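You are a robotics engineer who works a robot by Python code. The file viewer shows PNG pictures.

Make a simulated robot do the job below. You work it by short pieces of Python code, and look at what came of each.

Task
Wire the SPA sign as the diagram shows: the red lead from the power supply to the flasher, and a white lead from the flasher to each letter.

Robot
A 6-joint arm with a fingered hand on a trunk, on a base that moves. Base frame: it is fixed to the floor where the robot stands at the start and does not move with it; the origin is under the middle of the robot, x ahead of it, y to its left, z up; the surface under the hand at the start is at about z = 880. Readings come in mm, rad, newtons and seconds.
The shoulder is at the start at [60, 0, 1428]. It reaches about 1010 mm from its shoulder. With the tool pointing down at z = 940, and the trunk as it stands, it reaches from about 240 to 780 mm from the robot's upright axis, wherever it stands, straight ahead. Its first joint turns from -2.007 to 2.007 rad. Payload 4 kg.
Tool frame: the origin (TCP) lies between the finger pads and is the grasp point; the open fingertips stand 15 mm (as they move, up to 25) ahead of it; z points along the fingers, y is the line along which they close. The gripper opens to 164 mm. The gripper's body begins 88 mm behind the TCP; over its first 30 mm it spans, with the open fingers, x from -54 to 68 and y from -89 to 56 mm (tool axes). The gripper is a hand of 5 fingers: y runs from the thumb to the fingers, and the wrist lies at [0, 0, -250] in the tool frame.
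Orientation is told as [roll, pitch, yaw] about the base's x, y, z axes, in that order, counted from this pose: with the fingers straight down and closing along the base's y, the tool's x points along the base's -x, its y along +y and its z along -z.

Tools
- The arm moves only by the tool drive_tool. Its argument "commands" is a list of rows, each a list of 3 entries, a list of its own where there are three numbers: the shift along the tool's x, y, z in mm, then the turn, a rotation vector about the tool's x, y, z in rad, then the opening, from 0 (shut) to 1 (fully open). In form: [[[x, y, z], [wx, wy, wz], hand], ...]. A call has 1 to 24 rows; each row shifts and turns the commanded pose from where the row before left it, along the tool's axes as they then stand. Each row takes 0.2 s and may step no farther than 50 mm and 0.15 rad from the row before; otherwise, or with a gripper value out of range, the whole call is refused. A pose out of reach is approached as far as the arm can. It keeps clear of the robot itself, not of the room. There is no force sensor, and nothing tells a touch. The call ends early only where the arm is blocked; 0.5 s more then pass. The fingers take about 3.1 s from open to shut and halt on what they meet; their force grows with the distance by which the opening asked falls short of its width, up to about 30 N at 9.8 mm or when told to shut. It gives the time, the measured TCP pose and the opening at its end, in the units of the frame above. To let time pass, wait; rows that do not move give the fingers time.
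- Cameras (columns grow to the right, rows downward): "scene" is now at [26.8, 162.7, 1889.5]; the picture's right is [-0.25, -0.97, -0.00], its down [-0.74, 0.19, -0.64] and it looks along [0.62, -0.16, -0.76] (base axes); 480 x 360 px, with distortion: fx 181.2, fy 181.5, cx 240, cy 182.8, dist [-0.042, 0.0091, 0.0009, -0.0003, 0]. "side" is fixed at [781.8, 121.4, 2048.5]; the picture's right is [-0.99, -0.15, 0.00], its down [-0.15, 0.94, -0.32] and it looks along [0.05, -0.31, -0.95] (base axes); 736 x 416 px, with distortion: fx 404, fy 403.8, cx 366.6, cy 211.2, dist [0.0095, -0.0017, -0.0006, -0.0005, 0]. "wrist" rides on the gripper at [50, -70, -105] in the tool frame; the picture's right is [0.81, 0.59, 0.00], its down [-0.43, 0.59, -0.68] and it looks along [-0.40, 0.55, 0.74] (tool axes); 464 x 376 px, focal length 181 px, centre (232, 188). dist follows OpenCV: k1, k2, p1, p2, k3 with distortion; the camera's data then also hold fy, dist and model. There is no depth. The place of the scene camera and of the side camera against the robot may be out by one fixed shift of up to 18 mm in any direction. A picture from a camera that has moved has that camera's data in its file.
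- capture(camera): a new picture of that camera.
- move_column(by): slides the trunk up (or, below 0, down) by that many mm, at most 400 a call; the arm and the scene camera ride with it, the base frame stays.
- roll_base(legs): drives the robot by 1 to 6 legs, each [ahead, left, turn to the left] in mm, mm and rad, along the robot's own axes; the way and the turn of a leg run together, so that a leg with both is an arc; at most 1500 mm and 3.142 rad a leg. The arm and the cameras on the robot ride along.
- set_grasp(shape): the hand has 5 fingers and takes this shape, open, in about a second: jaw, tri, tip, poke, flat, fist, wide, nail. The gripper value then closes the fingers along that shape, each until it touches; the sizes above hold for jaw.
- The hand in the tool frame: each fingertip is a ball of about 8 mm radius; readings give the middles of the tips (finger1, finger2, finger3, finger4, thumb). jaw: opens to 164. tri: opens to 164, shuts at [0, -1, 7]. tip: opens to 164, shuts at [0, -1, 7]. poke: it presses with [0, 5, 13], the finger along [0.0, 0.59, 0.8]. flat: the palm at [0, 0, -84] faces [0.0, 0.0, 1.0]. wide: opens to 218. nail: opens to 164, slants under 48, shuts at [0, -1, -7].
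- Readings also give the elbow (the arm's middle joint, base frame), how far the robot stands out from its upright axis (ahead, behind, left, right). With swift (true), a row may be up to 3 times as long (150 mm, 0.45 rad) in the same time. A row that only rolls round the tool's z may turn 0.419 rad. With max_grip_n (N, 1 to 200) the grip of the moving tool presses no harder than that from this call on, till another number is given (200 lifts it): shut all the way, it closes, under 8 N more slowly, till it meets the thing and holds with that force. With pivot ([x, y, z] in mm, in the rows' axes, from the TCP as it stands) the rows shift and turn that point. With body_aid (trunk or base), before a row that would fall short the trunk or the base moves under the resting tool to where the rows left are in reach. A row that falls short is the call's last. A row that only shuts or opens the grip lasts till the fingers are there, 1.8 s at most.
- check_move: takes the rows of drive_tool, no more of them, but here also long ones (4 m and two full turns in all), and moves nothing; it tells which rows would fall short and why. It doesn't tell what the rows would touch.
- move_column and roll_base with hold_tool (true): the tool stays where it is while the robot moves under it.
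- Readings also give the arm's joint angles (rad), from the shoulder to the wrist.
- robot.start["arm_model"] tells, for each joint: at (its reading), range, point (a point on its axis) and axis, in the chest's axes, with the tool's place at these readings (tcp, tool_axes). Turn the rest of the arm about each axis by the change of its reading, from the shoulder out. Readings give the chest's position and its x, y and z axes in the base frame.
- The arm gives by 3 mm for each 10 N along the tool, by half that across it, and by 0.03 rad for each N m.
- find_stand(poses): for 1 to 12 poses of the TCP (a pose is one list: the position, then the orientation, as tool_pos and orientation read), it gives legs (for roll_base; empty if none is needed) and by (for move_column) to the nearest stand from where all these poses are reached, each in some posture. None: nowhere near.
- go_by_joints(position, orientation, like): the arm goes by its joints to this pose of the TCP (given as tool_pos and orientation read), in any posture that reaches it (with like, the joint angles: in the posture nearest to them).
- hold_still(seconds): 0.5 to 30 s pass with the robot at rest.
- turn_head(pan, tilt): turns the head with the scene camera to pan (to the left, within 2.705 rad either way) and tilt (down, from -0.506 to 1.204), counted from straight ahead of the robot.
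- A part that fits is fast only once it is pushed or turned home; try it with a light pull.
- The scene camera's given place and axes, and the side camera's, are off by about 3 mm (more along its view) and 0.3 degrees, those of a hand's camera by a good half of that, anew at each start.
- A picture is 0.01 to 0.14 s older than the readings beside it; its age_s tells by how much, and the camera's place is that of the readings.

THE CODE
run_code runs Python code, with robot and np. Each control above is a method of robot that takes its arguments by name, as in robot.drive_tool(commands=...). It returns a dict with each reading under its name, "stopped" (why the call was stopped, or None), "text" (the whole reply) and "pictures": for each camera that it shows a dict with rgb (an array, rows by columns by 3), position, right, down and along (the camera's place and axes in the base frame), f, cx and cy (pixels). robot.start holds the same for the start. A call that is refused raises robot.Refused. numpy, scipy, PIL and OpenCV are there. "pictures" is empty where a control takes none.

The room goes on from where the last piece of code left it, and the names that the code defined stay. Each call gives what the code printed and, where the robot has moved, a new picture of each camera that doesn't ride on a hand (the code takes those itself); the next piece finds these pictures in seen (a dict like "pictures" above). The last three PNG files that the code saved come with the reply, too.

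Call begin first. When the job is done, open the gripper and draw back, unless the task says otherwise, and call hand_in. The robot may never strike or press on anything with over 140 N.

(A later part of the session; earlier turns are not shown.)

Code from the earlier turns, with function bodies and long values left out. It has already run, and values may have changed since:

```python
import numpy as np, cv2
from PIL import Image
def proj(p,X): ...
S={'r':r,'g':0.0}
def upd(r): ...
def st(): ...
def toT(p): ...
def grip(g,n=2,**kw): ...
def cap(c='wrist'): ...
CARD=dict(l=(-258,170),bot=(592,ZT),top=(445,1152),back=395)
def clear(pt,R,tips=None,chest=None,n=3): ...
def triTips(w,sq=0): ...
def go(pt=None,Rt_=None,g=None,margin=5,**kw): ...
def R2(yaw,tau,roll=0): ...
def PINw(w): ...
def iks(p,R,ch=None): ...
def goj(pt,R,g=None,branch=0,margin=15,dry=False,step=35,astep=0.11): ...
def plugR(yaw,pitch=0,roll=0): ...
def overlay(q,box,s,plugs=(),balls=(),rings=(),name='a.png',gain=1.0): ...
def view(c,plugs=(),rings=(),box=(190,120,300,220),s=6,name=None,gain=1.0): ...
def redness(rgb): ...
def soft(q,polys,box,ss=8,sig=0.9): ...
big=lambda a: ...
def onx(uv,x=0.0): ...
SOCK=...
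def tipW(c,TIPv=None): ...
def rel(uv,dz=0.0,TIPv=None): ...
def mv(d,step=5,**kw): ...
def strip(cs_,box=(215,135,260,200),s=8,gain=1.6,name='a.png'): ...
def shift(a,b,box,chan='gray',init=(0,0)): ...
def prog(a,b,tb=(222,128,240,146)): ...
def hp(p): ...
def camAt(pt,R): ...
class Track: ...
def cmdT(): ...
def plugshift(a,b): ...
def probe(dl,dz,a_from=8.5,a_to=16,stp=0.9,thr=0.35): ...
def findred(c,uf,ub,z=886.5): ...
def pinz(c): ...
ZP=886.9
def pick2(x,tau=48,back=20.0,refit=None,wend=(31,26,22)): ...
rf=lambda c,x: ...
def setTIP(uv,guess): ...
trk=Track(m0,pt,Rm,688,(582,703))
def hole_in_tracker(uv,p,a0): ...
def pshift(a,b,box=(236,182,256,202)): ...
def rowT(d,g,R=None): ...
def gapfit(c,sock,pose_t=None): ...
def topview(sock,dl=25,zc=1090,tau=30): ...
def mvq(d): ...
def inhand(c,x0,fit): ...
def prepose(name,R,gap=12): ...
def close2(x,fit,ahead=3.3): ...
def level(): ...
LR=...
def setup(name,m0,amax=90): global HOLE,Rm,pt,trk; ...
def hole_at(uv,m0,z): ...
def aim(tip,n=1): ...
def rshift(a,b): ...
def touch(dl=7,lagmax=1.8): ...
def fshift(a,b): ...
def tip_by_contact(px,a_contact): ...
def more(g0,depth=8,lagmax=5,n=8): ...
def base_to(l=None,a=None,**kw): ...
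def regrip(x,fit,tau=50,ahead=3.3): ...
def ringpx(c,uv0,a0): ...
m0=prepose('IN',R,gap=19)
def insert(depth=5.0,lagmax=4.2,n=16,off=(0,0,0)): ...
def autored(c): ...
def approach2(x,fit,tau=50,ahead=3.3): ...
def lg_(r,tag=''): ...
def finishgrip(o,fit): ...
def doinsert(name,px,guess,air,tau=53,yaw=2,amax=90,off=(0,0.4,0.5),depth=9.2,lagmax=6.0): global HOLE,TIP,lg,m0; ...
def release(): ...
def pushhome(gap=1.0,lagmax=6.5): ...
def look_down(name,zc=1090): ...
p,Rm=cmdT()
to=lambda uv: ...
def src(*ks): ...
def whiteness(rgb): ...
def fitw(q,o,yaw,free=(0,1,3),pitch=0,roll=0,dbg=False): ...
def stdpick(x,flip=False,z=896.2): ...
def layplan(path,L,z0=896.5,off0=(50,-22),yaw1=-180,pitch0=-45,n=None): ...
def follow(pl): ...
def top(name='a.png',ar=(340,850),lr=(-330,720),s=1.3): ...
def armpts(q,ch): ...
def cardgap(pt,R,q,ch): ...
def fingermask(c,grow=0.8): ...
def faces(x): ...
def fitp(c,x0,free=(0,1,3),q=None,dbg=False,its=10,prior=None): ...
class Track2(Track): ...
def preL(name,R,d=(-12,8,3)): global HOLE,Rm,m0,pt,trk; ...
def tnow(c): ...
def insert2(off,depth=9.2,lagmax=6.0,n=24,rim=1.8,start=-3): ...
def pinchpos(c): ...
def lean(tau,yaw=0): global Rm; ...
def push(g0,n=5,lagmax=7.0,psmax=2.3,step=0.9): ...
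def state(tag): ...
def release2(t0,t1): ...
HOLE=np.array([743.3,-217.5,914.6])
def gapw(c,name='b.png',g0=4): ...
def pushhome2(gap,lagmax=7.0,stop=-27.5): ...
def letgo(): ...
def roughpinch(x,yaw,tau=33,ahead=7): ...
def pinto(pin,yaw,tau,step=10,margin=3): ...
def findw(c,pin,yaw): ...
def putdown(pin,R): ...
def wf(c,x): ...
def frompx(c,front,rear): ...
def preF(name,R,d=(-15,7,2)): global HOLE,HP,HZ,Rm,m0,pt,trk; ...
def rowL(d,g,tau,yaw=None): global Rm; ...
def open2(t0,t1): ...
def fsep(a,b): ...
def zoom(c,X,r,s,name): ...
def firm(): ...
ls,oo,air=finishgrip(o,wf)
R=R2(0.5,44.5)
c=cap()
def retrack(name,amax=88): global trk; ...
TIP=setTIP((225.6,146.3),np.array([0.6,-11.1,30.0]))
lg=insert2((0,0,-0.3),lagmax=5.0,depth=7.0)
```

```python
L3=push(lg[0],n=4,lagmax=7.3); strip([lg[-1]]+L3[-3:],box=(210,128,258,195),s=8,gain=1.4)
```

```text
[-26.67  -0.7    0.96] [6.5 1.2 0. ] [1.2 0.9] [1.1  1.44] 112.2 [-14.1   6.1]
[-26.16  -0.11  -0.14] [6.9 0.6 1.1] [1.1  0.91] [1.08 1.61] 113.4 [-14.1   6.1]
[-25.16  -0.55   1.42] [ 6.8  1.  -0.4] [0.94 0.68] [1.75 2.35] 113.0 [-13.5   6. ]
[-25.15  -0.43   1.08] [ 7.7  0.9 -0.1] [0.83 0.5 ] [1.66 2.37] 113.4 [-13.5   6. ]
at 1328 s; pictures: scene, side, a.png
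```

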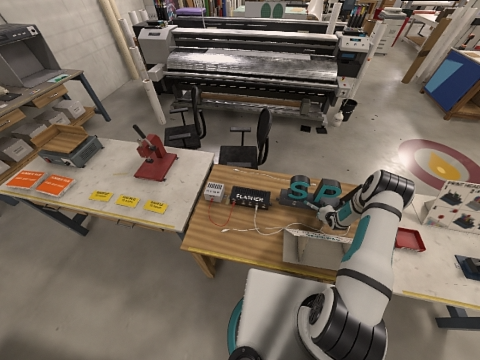

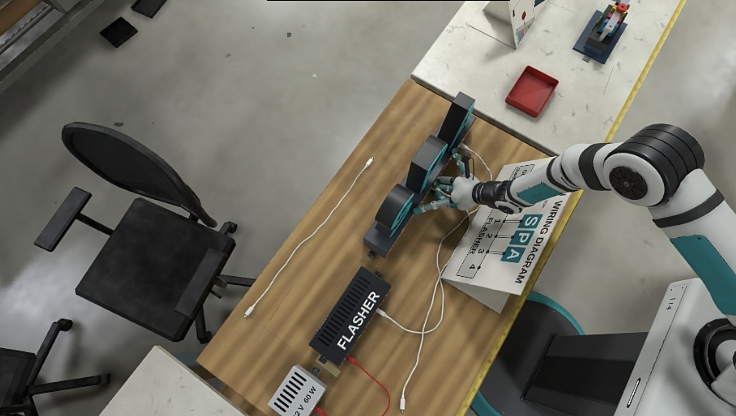

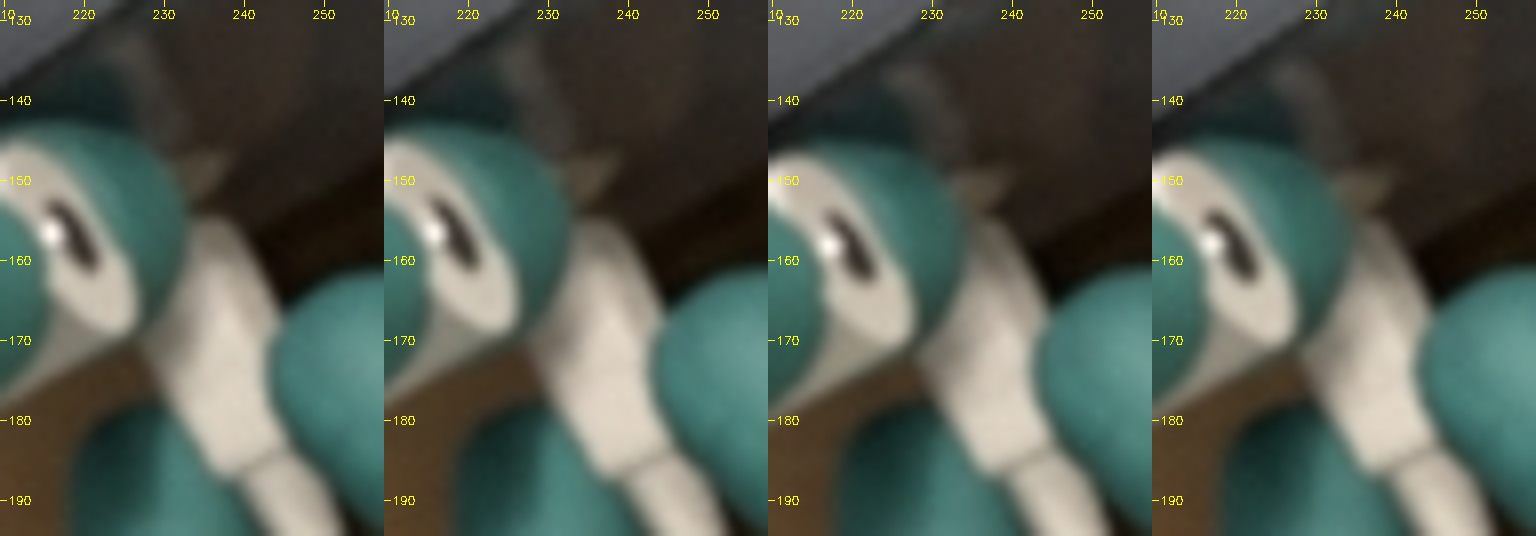

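```python
def release3(t0,t1):
    log=[]; mvq([-max(S['lag']-2.5,0),0,0]); log.append(state('unload'))
    grip(8/164,2,max_grip_n=1); upd(robot.hold_still(seconds=0.8)); log.append(state('1N')); f=log[-1]['tips']; w=fsep(*log); print('px wider',w)
    if f[1,0]-f[2,0]<23.0 and w<1.2: print('NOT RELAXED'); return log
    return log+open2(t0,t1)
rl=release3(44.5,45.5); strip(rl,box=(210,128,262,200),s=7,gain=1.4,name='c.png')
if len(rl)==4: xg=gapw(rl[2],g0=2); xg=gapw(rl[3],g0=2)
```

```text
unload pinch [-24.3  -0.7   1.5] lag [3.  0.2 0.6] sep 20.9 y 9.8 T -13.2 f1 113
1N pinch [-25.    0.1   2.7] lag [ 3.   0.7 -1.9] sep 24.8 y 11.1 T -12.7 f1 111
px wider 0.7100000000000001
open pinch [-39.5   1.5   1.9] lag [ 1.7 -0.3  1.2] sep 28.8 y 20.1 T -23.7 f1 112
front face rel. hole [-0.3 -0.4  0. ] yaw -2.0
front face rel. hole [0.1 0.1 0. ] yaw -1.1
at 1338 s; pictures: scene, side, c.png, b.png
```

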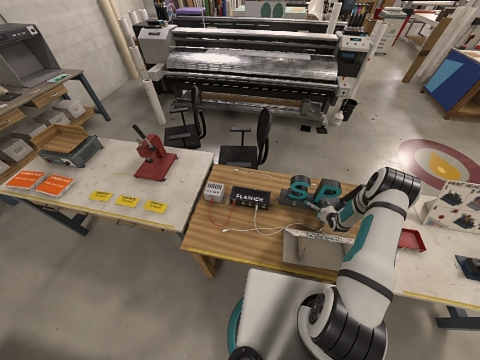

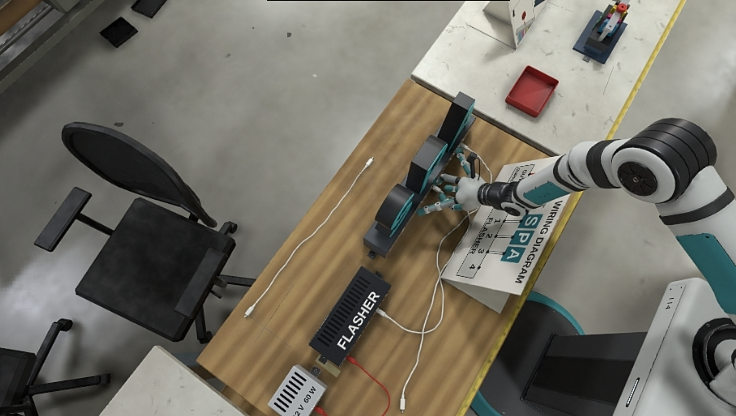

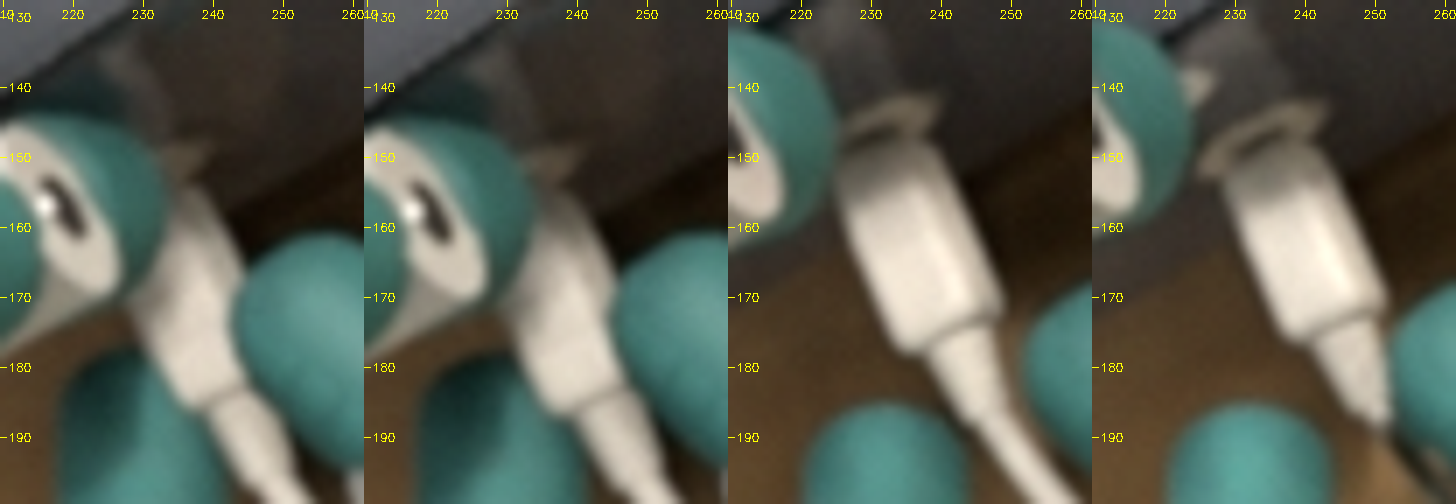

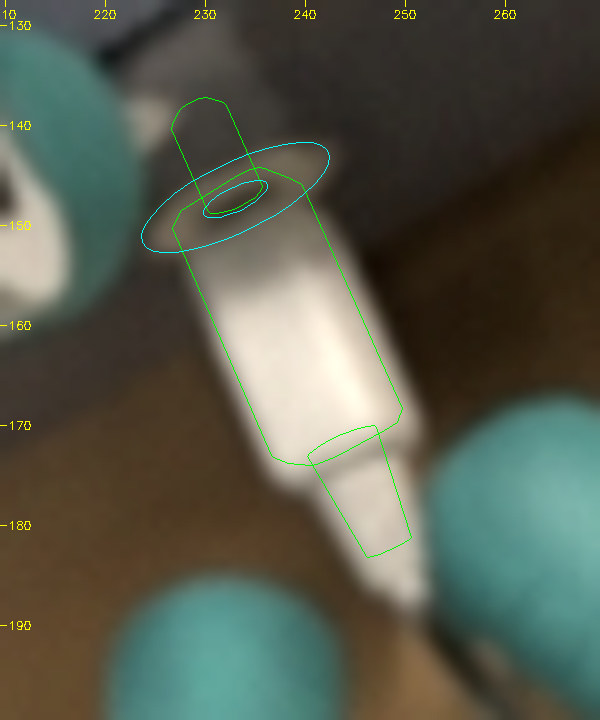

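```python
ph=pushhome2(3.0,lagmax=6.8); lv=letgo(); strip([ph[0],ph[-1]]+lv,box=(210,128,262,200),s=7,gain=1.4)
```

```text
card [15.6 20.9 26.1]
pinch [-37.    1.2  -2.1] [[111.6, -36.6, -10.0], [9.7, 12.5, 7.0], [-9.5, 13.0, 7.2], [-112.9, -35.4, -11.3], [-0.1, -15.2, 6.9]]
[-36.3  -1.4   2. ] lag 2.3 [ 9.7 -9.7] [12.5 13.7] 111.6 [-15.2   6.9]
[-34.5  -0.9   1.4] lag 2.0 [  9.7 -10. ] [12.5 13.5] 111.6 [-15.2   6.9]
[-33.3  -0.3  -0.1] lag 2.3 [  8.7 -10. ] [13.1 13.5] 111.6 [-15.2   6.9]
[-33.7  -1.4   1.6] lag 4.2 [  8.2 -10.2] [14.3 13.3] 111.6 [-15.2   6.9]
[-32.9  -0.8   1.2] lag 4.9 [  9.9 -10.2] [15.  13.3] 111.6 [-15.2   6.9]
[-32.3  -2.4   2.4] lag 5.7 [  9.9 -10.2] [15.  13.3] 111.6 [-15.2   6.9]
[-31.3  -1.4   0.9] lag 6.3 [  8.5 -10.2] [12.4 13.3] 111.6 [-15.2   6.9]
[-30.6  -1.2   0.9] lag 7.0 [ 9.6 -9.6] [13.9 13.6] 111.6 [-15.2   6.9]
1N pinch [-31.3  -0.9   0.4] lag [ 3.   1.1 -2.2] sep 20.8 y 14.3 T -14.1 f1 110
open pinch [-36.2  -0.5   1.5] lag [ 1.   0.8 -0.9] sep 26.0 y 17.9 T -22.0 f1 113
at 1359 s; pictures: scene, side, a.png
```

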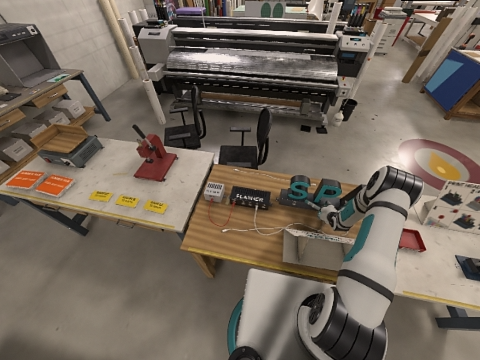

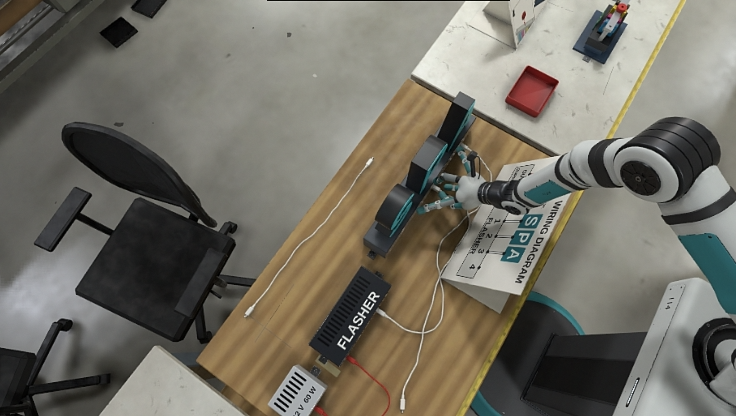

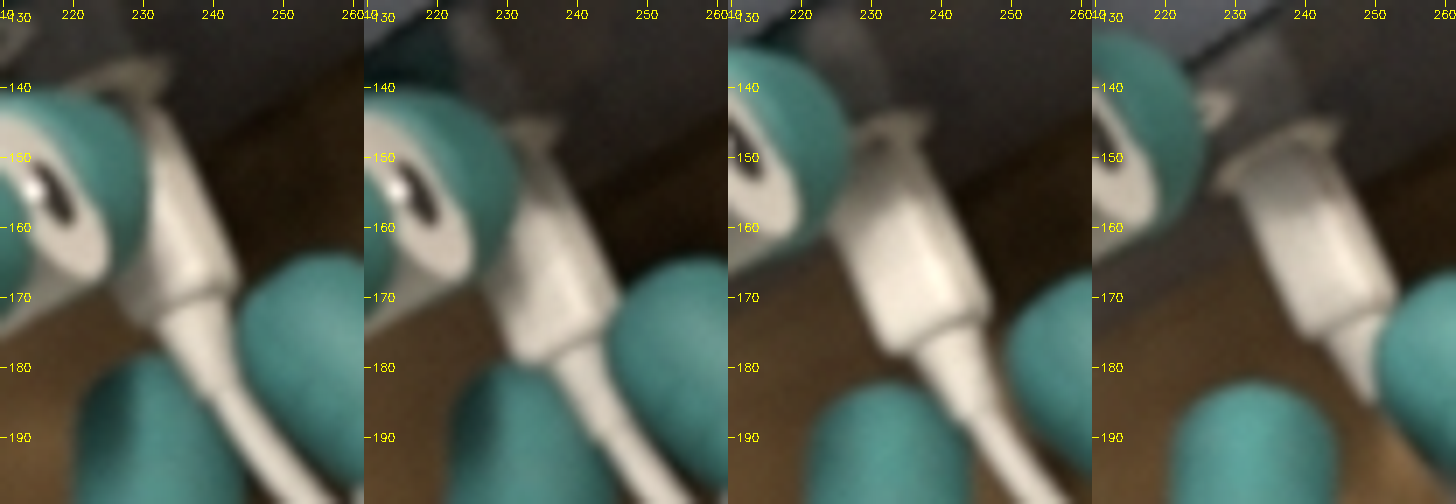

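```python
lvP1=lv; ph=pushhome2(1.0,lagmax=8.8); print([(tipW(c_,np.array([0,12.8,6.4]))-HOLE).round(1).tolist() for c_ in ph[-5:]]); lv=letgo(); strip([lvP1[0],ph[-1]]+lv,box=(210,128,262,200),s=7,gain=1.6)
```

```text
card [17.3 22.6 27.8]
pinch [-37.7  -2.2   2.2] [[97.2, -31.7, 2.6], [8.7, 9.7, 3.5], [-8.9, 9.0, 4.9], [-92.4, -29.8, 4.2], [0.1, -7.7, 1.8]]
[-33.6   0.1   0.5] lag -1.2 [10.2 -9.9] [14.5 13.6] 113.2 [-15.8   7. ]
[-32.9  -0.2   1. ] lag -0.3 [ 10.2 -10.1] [14.5 12.6] 113.2 [-15.8   7. ]
[-33.1  -1.    1.8] lag 1.4 [ 10.2 -10.1] [14.5 12.6] 113.2 [-15.8   7. ]
[-31.8  -0.5   0.1] lag 1.6 [ 10.2 -10.1] [14.5 12.6] 113.2 [-15.8   7. ]
[-31.9  -1.3   1.2] lag 3.2 [ 10.2 -10.1] [14.5 12.6] 113.2 [-15.8   7. ]
[-31.   -0.5   0.1] lag 3.8 [ 10.2 -10.1] [14.5 12.6] 113.2 [-15.8   7. ]
[-31.4  -1.2   1.6] lag 5.6 [10.2 -9.2] [14.5 14.2] 113.2 [-15.8   7. ]
[-31.   -1.1   0.6] lag 6.8 [10.2 -8.7] [14.5 13.1] 113.2 [-15.8   7. ]
[-30.3  -1.1   0.6] lag 7.6 [ 10.2 -10. ] [14.5 12.9] 113.2 [-15.8   7. ]
[-30.   -1.8   0.8] lag 8.8 [ 10.2 -10. ] [14.5 12.9] 113.2 [-15.8   7. ]
[-30.2  -2.5   1.5] lag 10.5 [ 10.2 -10.4] [14.5 14.2] 113.2 [-15.8   7. ]
[[-29.8, 1.2, -1.8], [-29.7, 1.2, -2.3], [-29.3, 0.8, -0.8], [-29.4, 0.5, -0.4], [-29.3, 0.4, -0.4]]
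1N pinch [-29.8  -1.3  -0.7] lag [2.8 0.  0.6] sep 20.6 y 13.4 T -13.8 f1 110
open pinch [-36.1   0.8   0.5] lag [ 0.9 -1.4  1.3] sep 26.4 y 18.1 T -20.8 f1 111
at 1382 s; pictures: scene, side, a.png
```

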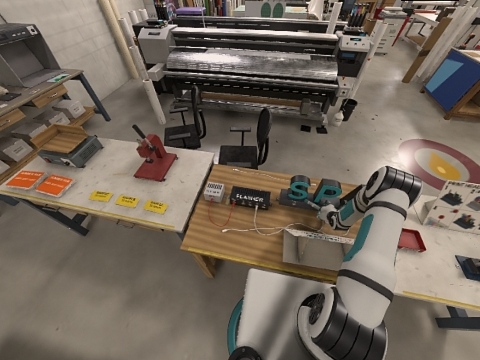

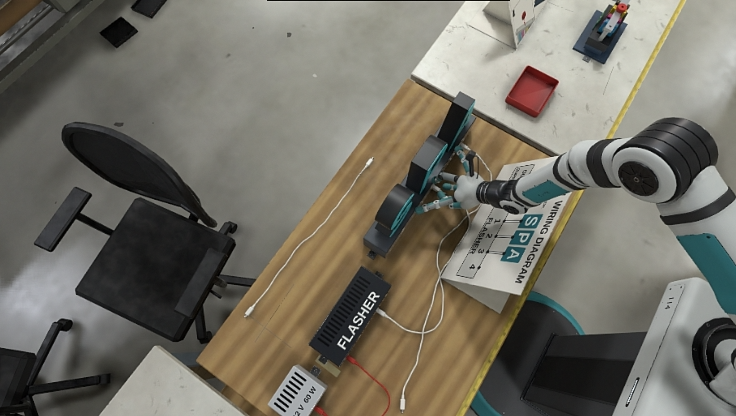

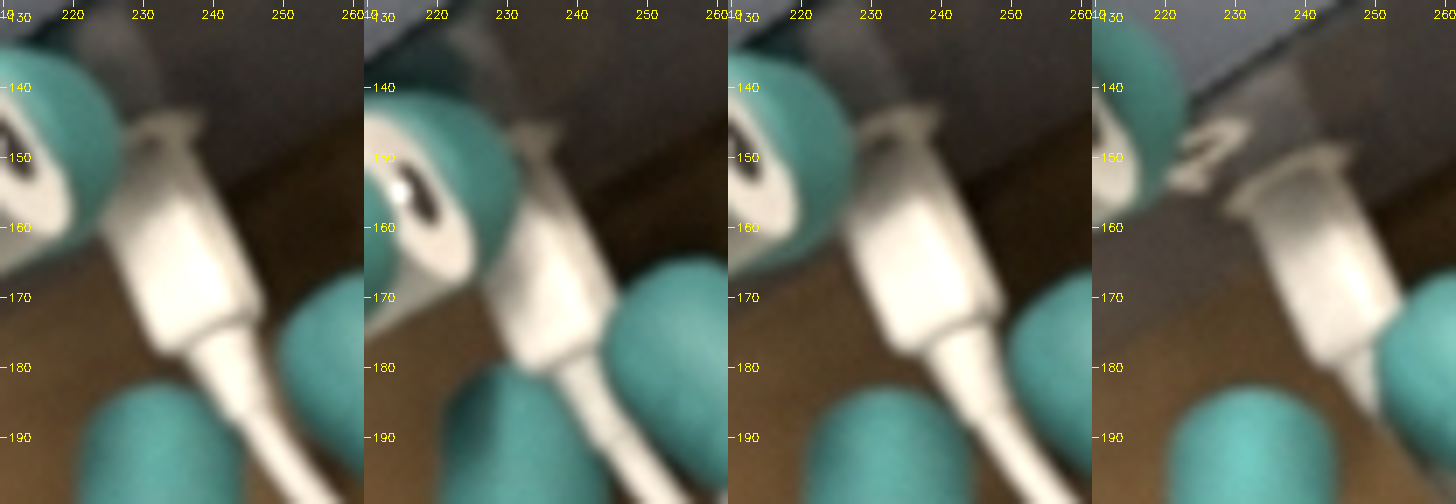

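```python
def seatview(c,gap=0.0,name=None):
    t=tnow(c); q=dict(camAt(t,Rm),rgb=c['rgb']); u=proj(q,HOLE); b=(int(u[0])-16,int(u[1])-12,int(u[0])+26,int(u[1])+42)
    return overlay(q,b,13,[(HOLE-[gap,0,0],plugR(0))],(),[HOLE],name,1.5)
Image.fromarray(np.hstack([seatview(c_) for c_ in (rl[3],lv[0],lv[1])])).save('a.png')
```

```text
at 1382 s; pictures: a.png
```

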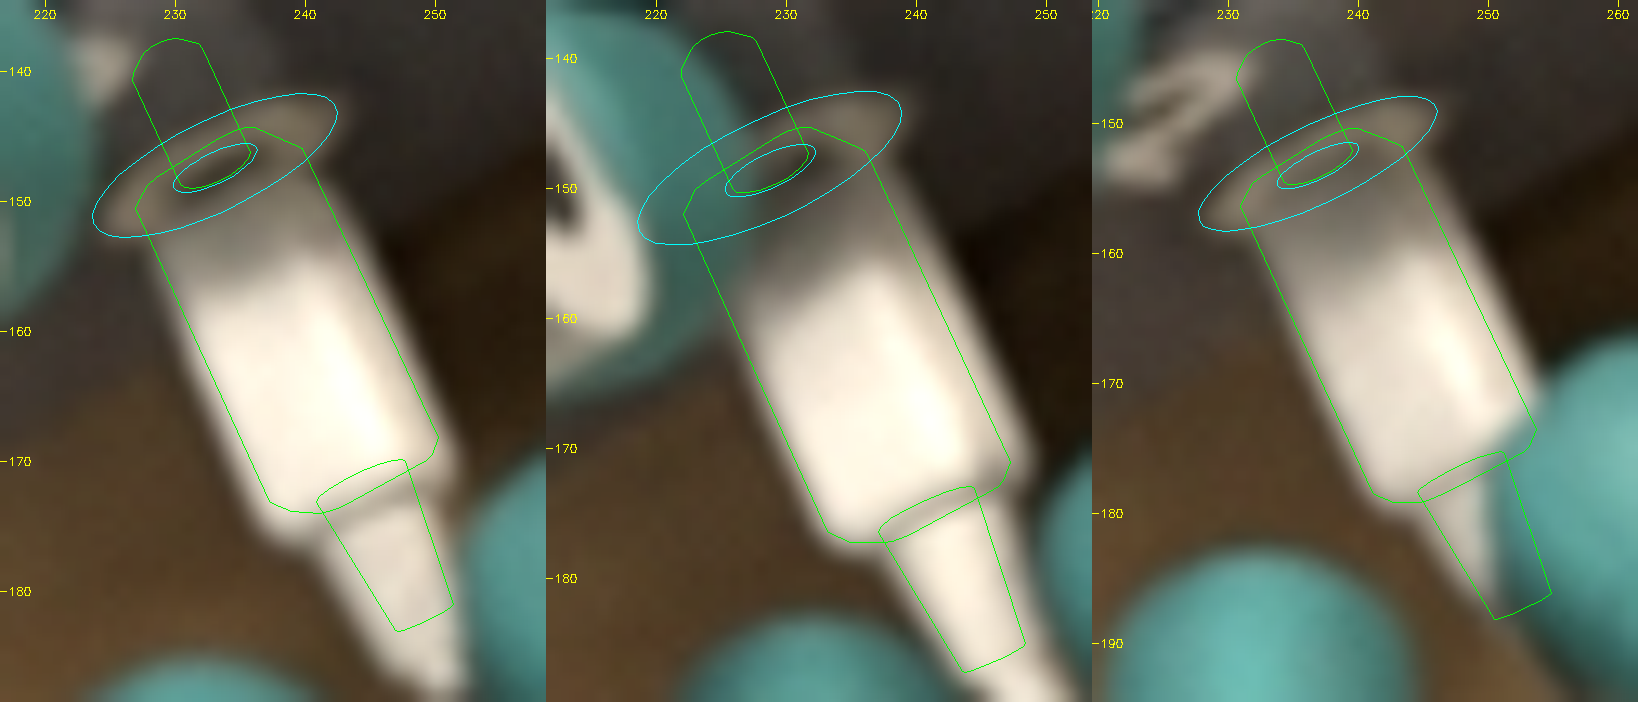

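```python
R=R2(0,44); p,_=cmdT(); go([p[0]-2,p[1],985],R,step=10,margin=None); go([695,p[1],1060],R,step=20); go([660,p[1],1200],R,38/164)
base_to(l=570,a=0)
xg=np.array([494,522,ZP,117,0,0]); R=R2(117,50); pin=xg[:3]-plugR(117)[:,0]*21.7; pin[2]=889.5
print(iks(pin-R@PINw(32),R),clear(pin-R@PINw(32),R,triTips(32)))
for y_ in (90,60,30,0):
    R_=R2(y_,50); print(y_,iks(np.array([510,470,930])-R_@PINw(13),R_)[0],clear(np.array([510,470,930])-R_@PINw(13),R_,triTips(13),n=2))
goj(pin+[0,0,200]-R@PINw(38),R,38/164,dry=True);
```

```text
chest(table) [   1.   567.  1426.6] heading -0.4
t 1389.1 TCP(table) [ 601.7  392.9 1200.6] rpy(table,deg) [-43.8   0.1  89.7] w 36.7 q [0.431, 0.459, 0.0, 2.225, 2.281, 0.391, 0.499]
[(0.15, array([0.401, 1.506, 0.   , 1.159, 0.538, 1.265, 0.311])), (0.15, array([ 0.401,  1.506,  0.   ,  1.159, -2.604, -1.265, -2.831]))] [(0.4, 'table', 'f2tip'), (87.1, 'supply', 'f1tip'), (93.3, 'flasher', 'palm')]
90 (0.31, array([0.558, 1.345, 0.   , 1.432, 0.812, 1.099, 0.344])) [(40.9, 'table', 'f2tip'), (59.4, 'flasher', 'f1tip')]
60 (0.52, array([0.625, 1.255, 0.   , 1.75 , 1.352, 0.895, 0.173])) [(40.9, 'table', 'f2tip'), (64.9, 'flasher', 'f1tip')]
30 (0.49, array([ 0.581,  1.224,  0.   ,  2.015,  2.098,  0.919, -0.11 ])) [(40.9, 'table', 'f2tip'), (98.2, 'flasher', 'f1tip')]
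0 (0.02, array([ 0.348,  1.241,  0.   ,  2.164,  2.841,  1.123, -0.101])) [(40.9, 'table', 'f2tip'), (151.0, 'flasher', 'Ttip')]
joint path 20 rows; least gap (181.6, 'flasher', 'f2tip') q [0.4  0.99 0.   1.56 0.52 1.36 0.37]
at 1389 s; pictures: scene, side
```

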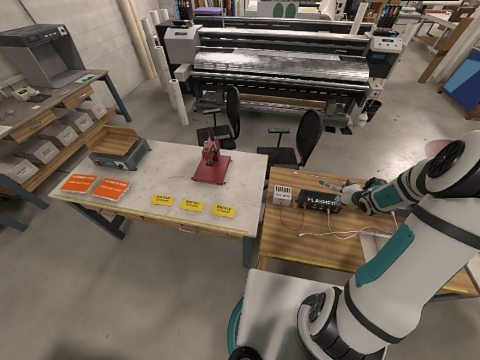

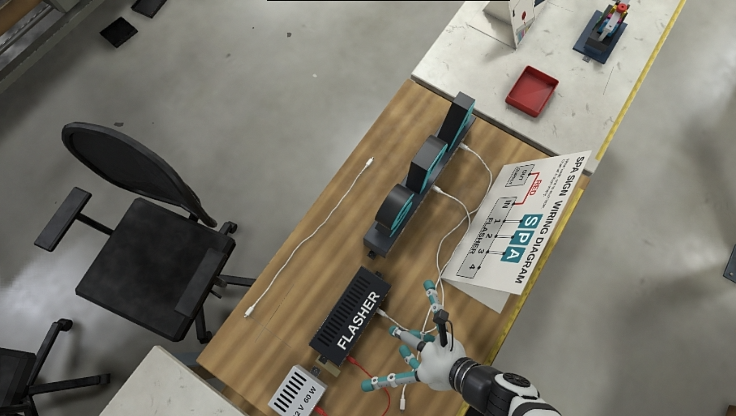

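```python
for bl,ba in ((420,0),(420,60),(480,60),(350,0)):
    print(bl,ba,iks(pin-R@PINw(32),R,(np.array([ba,bl,1428.]),np.eye(3)))[0])
base_to(l=440,a=50)
goj(pin+[0,0,170]-R@PINw(38),R,38/164); go(pin+[0,0,18]-R@PINw(38),R,step=20); grip(38/164,2); c=cap()
x=fitw(toT(c),xg[:3],xg[3])[0]; print(x.round(1)); view(c,[(x[:3],plugR(*x[3:]))],box=(170,100,320,250),s=6,gain=1.2,name='a.png'); x=wf(c,x); print(x.round(1))
```

```text
420 0 (0.3, array([0.153, 1.447, 0.   , 1.333, 0.766, 1.112, 0.326]))
420 60 (0.41, array([0.172, 1.382, 0.   , 1.553, 0.811, 1.007, 0.196]))
480 60 (0.36, array([0.294, 1.394, 0.   , 1.505, 0.69 , 1.051, 0.201]))
350 0 (0.35, array([0.022, 1.439, 0.   , 1.358, 0.88 , 1.068, 0.347]))
chest(table) [  50.2  436.7 1427. ] heading -0.5
t 1390.9 TCP(table) [ 648.7  263.9 1199. ] rpy(table,deg) [-43.8   0.1  89.6] w 36.7 q [0.431, 0.459, 0.0, 2.225, 2.279, 0.391, 0.501]
joint path 19 rows; least gap (109.9, 'letters', 'f1tip') q [0.19 0.93 0.   1.84 0.73 1.12 0.31]
[493.8 525.3 886.9 118.    0.    0. ]
[493.  527.3 886.9 116.9   0.    0. ]
at 1398 s; pictures: scene, side, a.png
```

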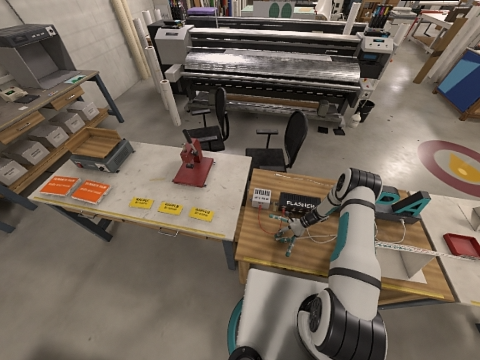

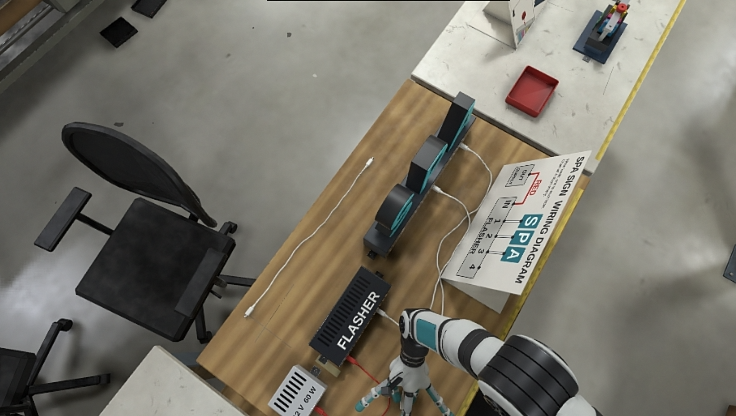

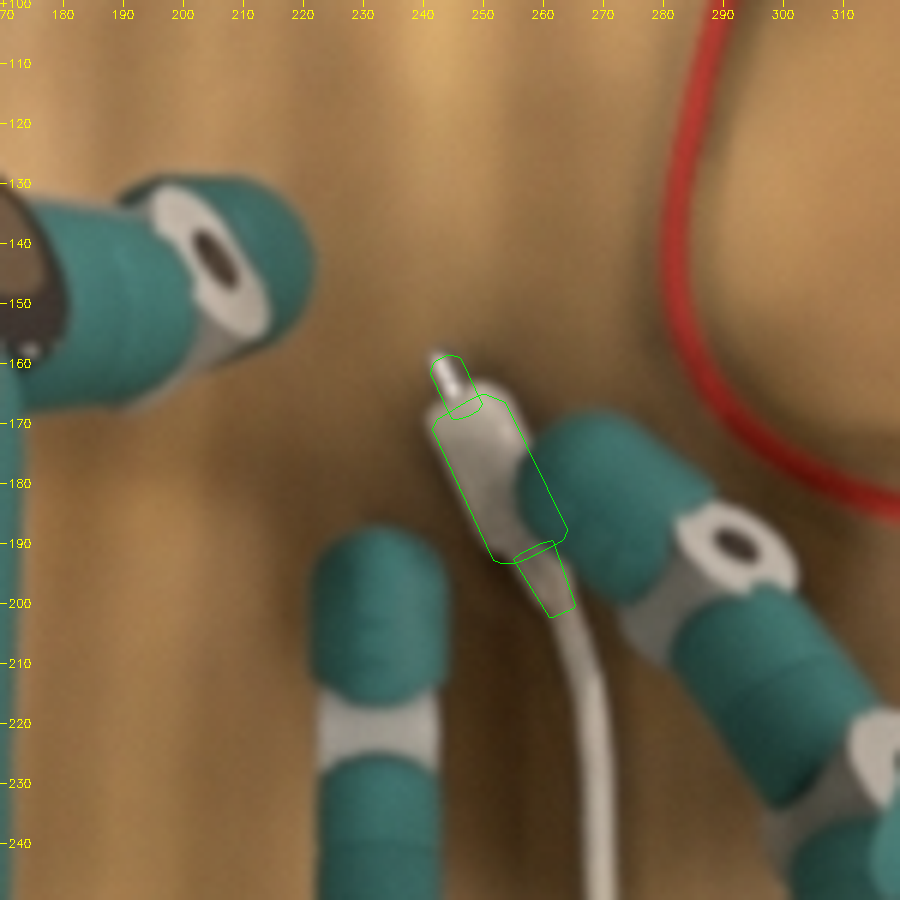

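```python
k_tab,o=approach2(x,wf,tau=50,ahead=3.4); print(np.round(o['x'],1),k_tab['tips'].tolist())
view(k_tab,[(o['x'][:3],plugR(*o['x'][3:]))],box=(205,135,275,205),s=10,gain=1.2,name='a.png');
ah=(o['pinch']-o['rear'])@(o['front']-o['rear'])/25
if 2.8<ah<4.6:
    ls,oo,air=finishgrip(o,wf); print(air['tips'].tolist(), rshift(ls[3],air),shift(ls[3],air,(233,151,244,166)))
```

```text
corr [-1.6  2.6  0. ]
corr [-1.   1.7  0. ]
tip [ 0.2 -1.2 33. ] rear [-0.8 21.3  6.3] pinch ahead of rear 4.6 tip px [231.8 153.2]
[493.  530.1 886.9 115.3   0.    0. ] [[113.3, -37.2, -11.2], [11.9, 15.6, 6.9], [-11.4, 15.3, 7.8], [-111.4, -35.6, -9.1], [0.1, -18.9, 6.8]]
at 1408 s; pictures: scene, side, a.png
```

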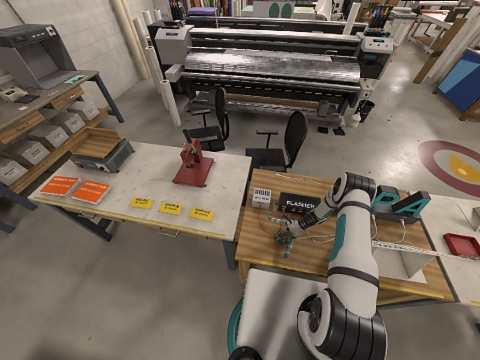

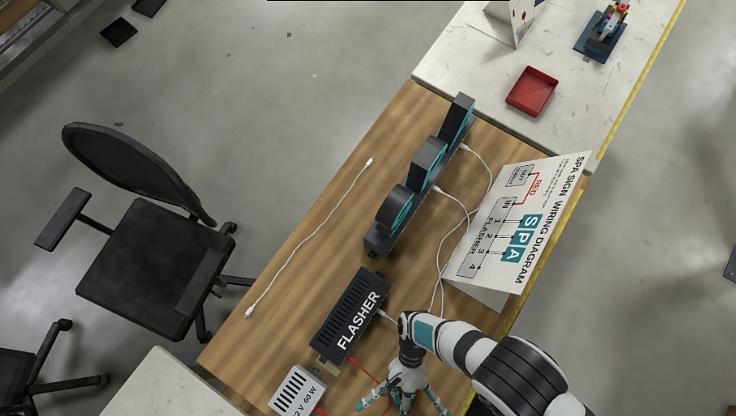

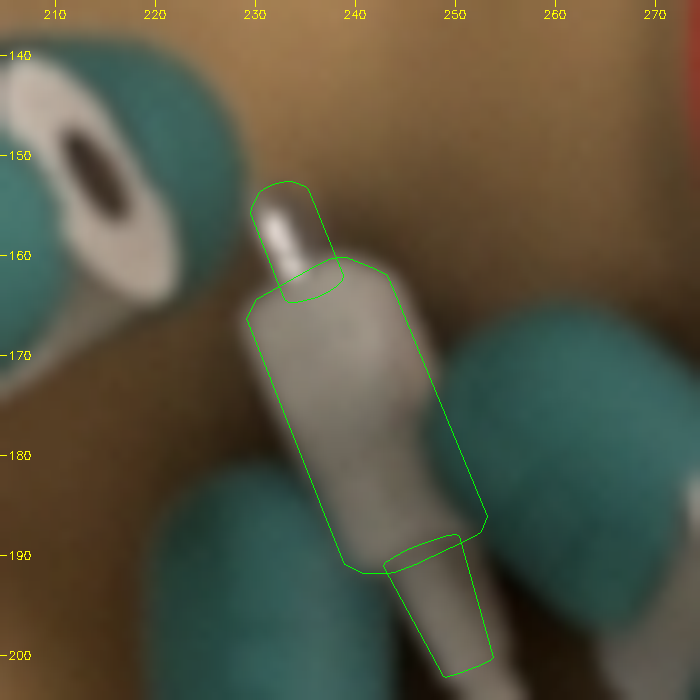

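```python
ls,oo,air=finishgrip(o,wf); print(air['tips'].tolist(), rshift(ls[3],air),shift(ls[3],air,(233,151,244,166)))
```

```text
16 t 1417.0 w 16.6 sep 20.9 pinch y 12.6 z 7.0 T -16.6 f1 110
  13 t 1425.8 w 16.1 sep 24.0 pinch y 7.2 z 4.3 T -6.3 f1 100
  end t 1427.8 w 16.1 sep 24.0 pinch y 7.2 z 4.3 T -6.3 f1 100
Traceback (most recent call last):
  File "code183", line 1, in <module>
    ls,oo,air=finishgrip(o,wf); print(air['tips'].tolist(), rshift(ls[3],air),shift(ls[3],air,(233,151,244,166)))
              ~~~~~~~~~~^^^^^^
  File "code97", line 12, in finishgrip
    firm(); ls=level(); oo=inhand(ls[3],o['x'],fit); mv([0,0,12],step=6); upd(robot.hold_still(seconds=1)); air=cap()
    ~~~~^^
  File "code171", line 10, in firm
    assert S['r']['fingertips'][0][0]>108,'latched'
           ^^^^^^^^^^^^^^^^^^^^^^^^^^^^^^
AssertionError: latched
at 1428 s; pictures: scene, side
```

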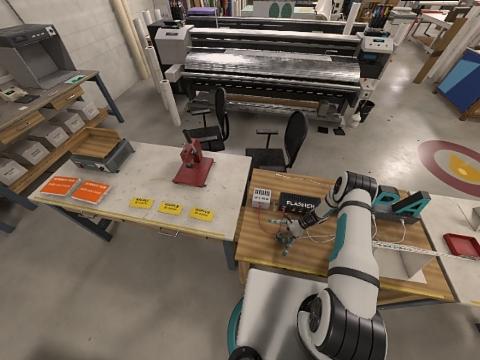

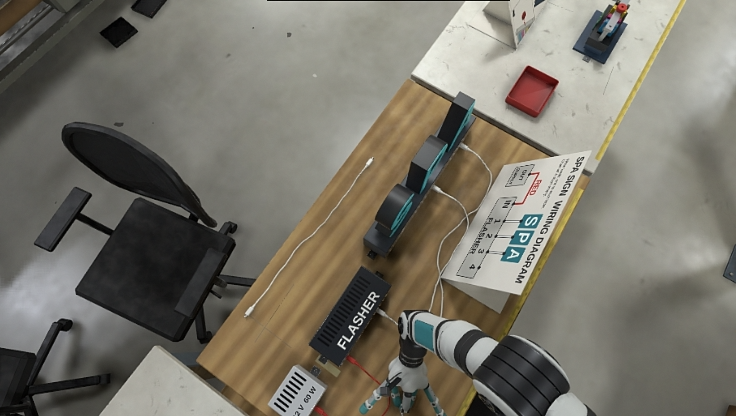

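```python
def pinto(pin,yaw,tau,step=10,margin=3):
    f=np.array(S['r']['fingertips']); R=R2(yaw,tau); go(np.array(pin,float)-R@((f[1]+f[2])/2),R,step=step,margin=margin)
pinto([500,500,912],112,50); pinto([480,465,912],70,50); base_to(l=590,a=0,hold_tool=True)
pinto([490,440,910],35,50); pinto([550,425,905],15,50); pinto([612,422,900],8,50); k0=cap()
putdown([612,422],R2(8,50)); k1=cap(); strip([k0,k1],box=(190,120,310,250),s=5,gain=1.2); top('b.png',ar=(400,800),lr=(50,600),s=2);
```

```text
chest(table) [   1.5  590.8 1425.6] heading -0.4
t 1434.8 TCP(table) [481.6 468.9 918.7] rpy(table,deg) [-50.1  -0.2 160.3] w 16.1 q [0.7, 1.34, 0.0, 1.607, 1.073, 0.955, 0.223]
relaxed sep 24.200000000000003
open sep 32.4
at 1454 s; pictures: scene, side, a.png, b.png
```

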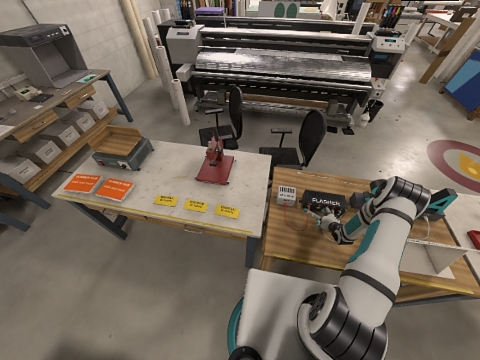

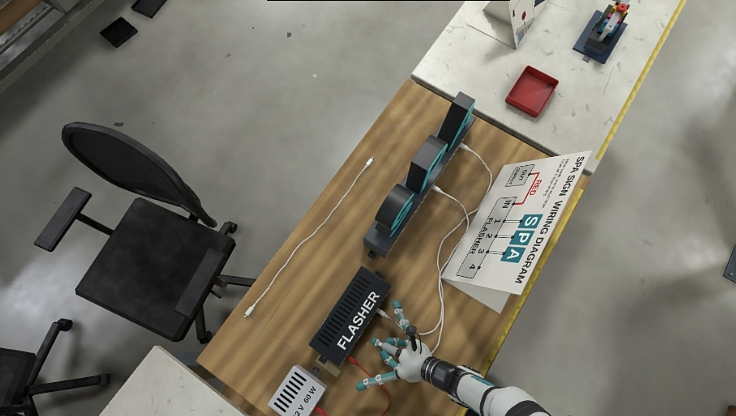

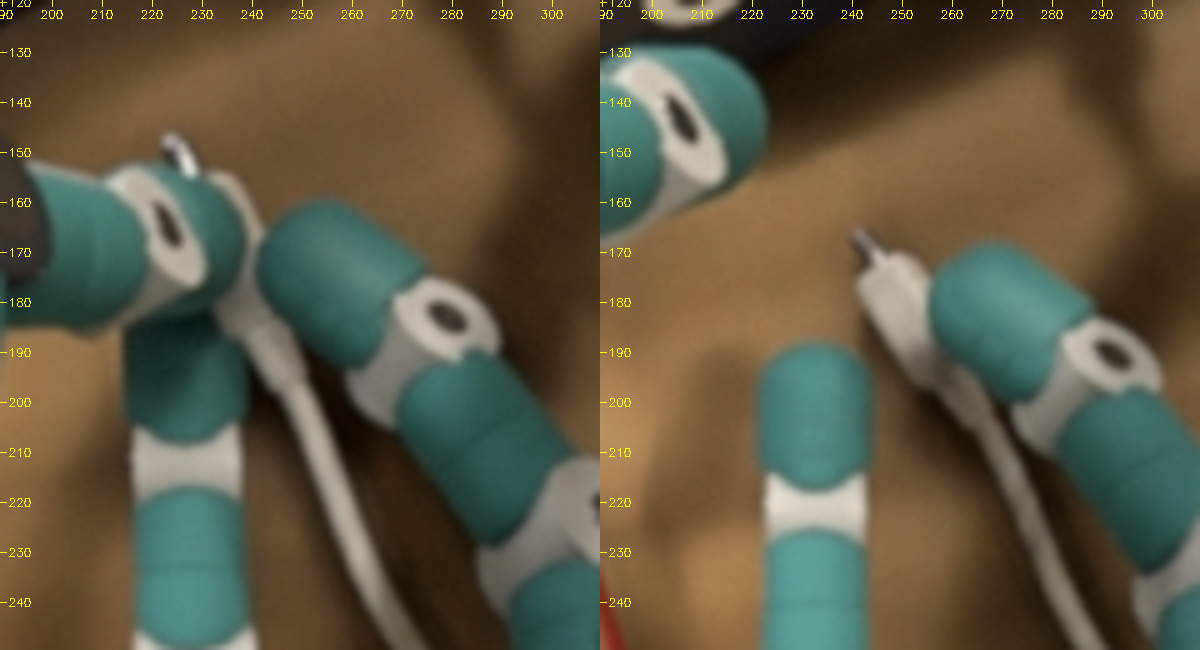

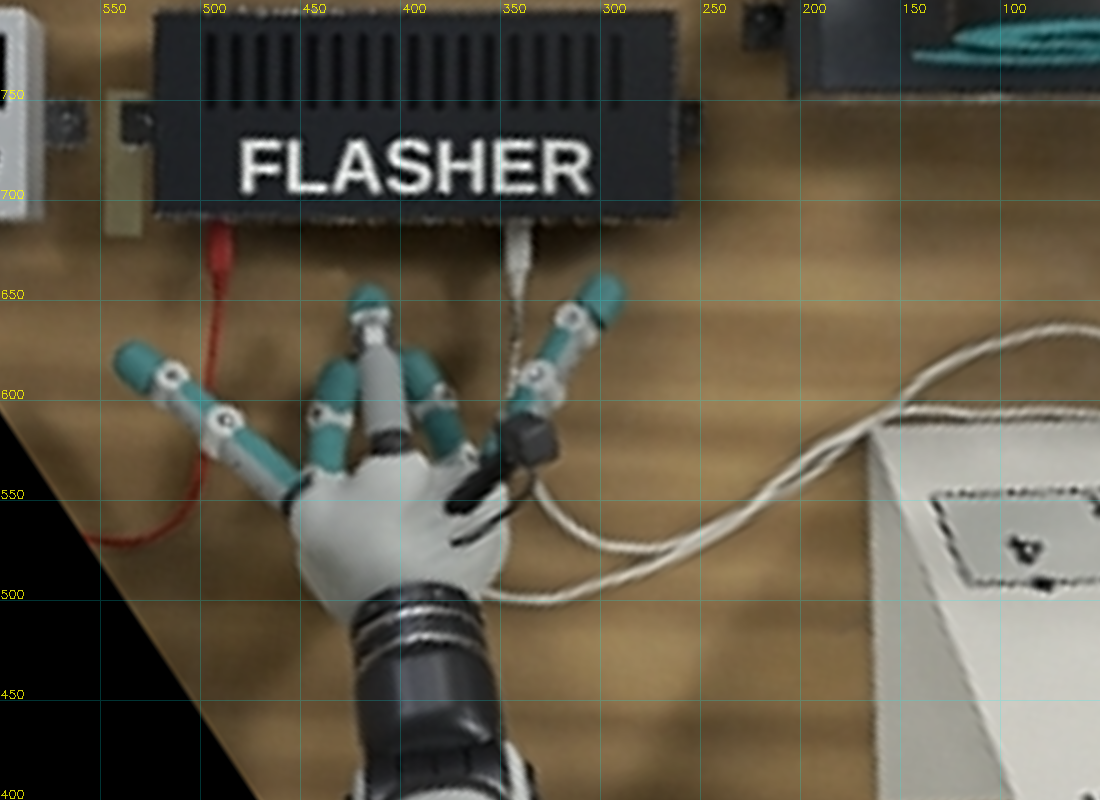

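```python
x=frompx(k1,(246.5,174),(257,193)); R=R2(x[3],50); pin=x[:3]-plugR(x[3])[:,0]*21.7; pin[2]=889; print(clear(pin-R@PINw(32),R,triTips(32)),iks(pin-R@PINw(32),R)[0])
assert clear(pin-R@PINw(32),R,triTips(32))[1][0]>6
k_tab,o=approach2(x,wf,tau=50,ahead=3.0); print(np.round(o['x'],1),k_tab['tips'].tolist())
view(k_tab,[(o['x'][:3],plugR(*o['x'][3:]))],box=(205,135,275,205),s=10,gain=1.2,name='a.png');
ah=(o['pinch']-o['rear'])@(o['front']-o['rear'])/25
if 2.5<ah<4.4:
    ls,oo,air=finishgrip(o,wf); print(air['tips'].tolist(), rshift(ls[3],air),shift(ls[3],air,(233,151,244,166)))
```

```text
plug [631.4 428.2 886.9  16.2   0.    0. ]
[(-0.1, 'table', 'f2tip'), (13.7, 'flasher', 'f1tip'), (89.5, 'supply', 'f4tip')] (0.61, array([0.527, 1.353, 0.   , 1.68 , 2.253, 0.803, 0.109]))
corr [ 1.4 -0.1  0. ]
corr [0.8 0.2 0. ]
tip [-1.8 -2.5 33.9] rear [ 0.1 19.9  7.1] pinch ahead of rear 2.6 tip px [229.  152.8]
[632.4 429.  886.9  18.    0.    0. ] [[108.8, -35.2, -7.8], [12.5, 15.4, 6.8], [-13.6, 16.0, 7.1], [-109.9, -35.8, -8.8], [0.2, -18.7, 5.8]]
  16 t 1472.9 w 15.7 sep 22.5 pinch y 13.1 z 6.8 T -15.8 f1 113
  13 t 1475.7 w 11.9 sep 21.1 pinch y 11.4 z 7.7 T -13.2 f1 112
  end t 1477.8 w 12.3 sep 21.5 pinch y 11.2 z 7.0 T -13.2 f1 112
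[615.4 422.3 896.1] [112.1, -35.5, -9.7]
[615.2 423.2 893. ] [112.1, -35.5, -9.7]
[614.3 422.9 892. ] [112.1, -35.5, -9.7]
[616.3 423.4 889.7] [112.1, -35.5, -9.7]
tip [ 0.1 -5.8 32.2] rear [ 0.5 16.6  5.3] pinch ahead of rear 4.8 tip px [228.6 150. ]
[[112.1, -35.5, -9.7], [10.5, 10.7, 7.0], [-10.8, 11.2, 7.0], [-113.3, -35.5, -11.5], [-0.5, -13.2, 6.6]] [-0.26 -0.05] [ 0.02 -0.1 ]
at 1482 s; pictures: scene, side, a.png, b.png
```

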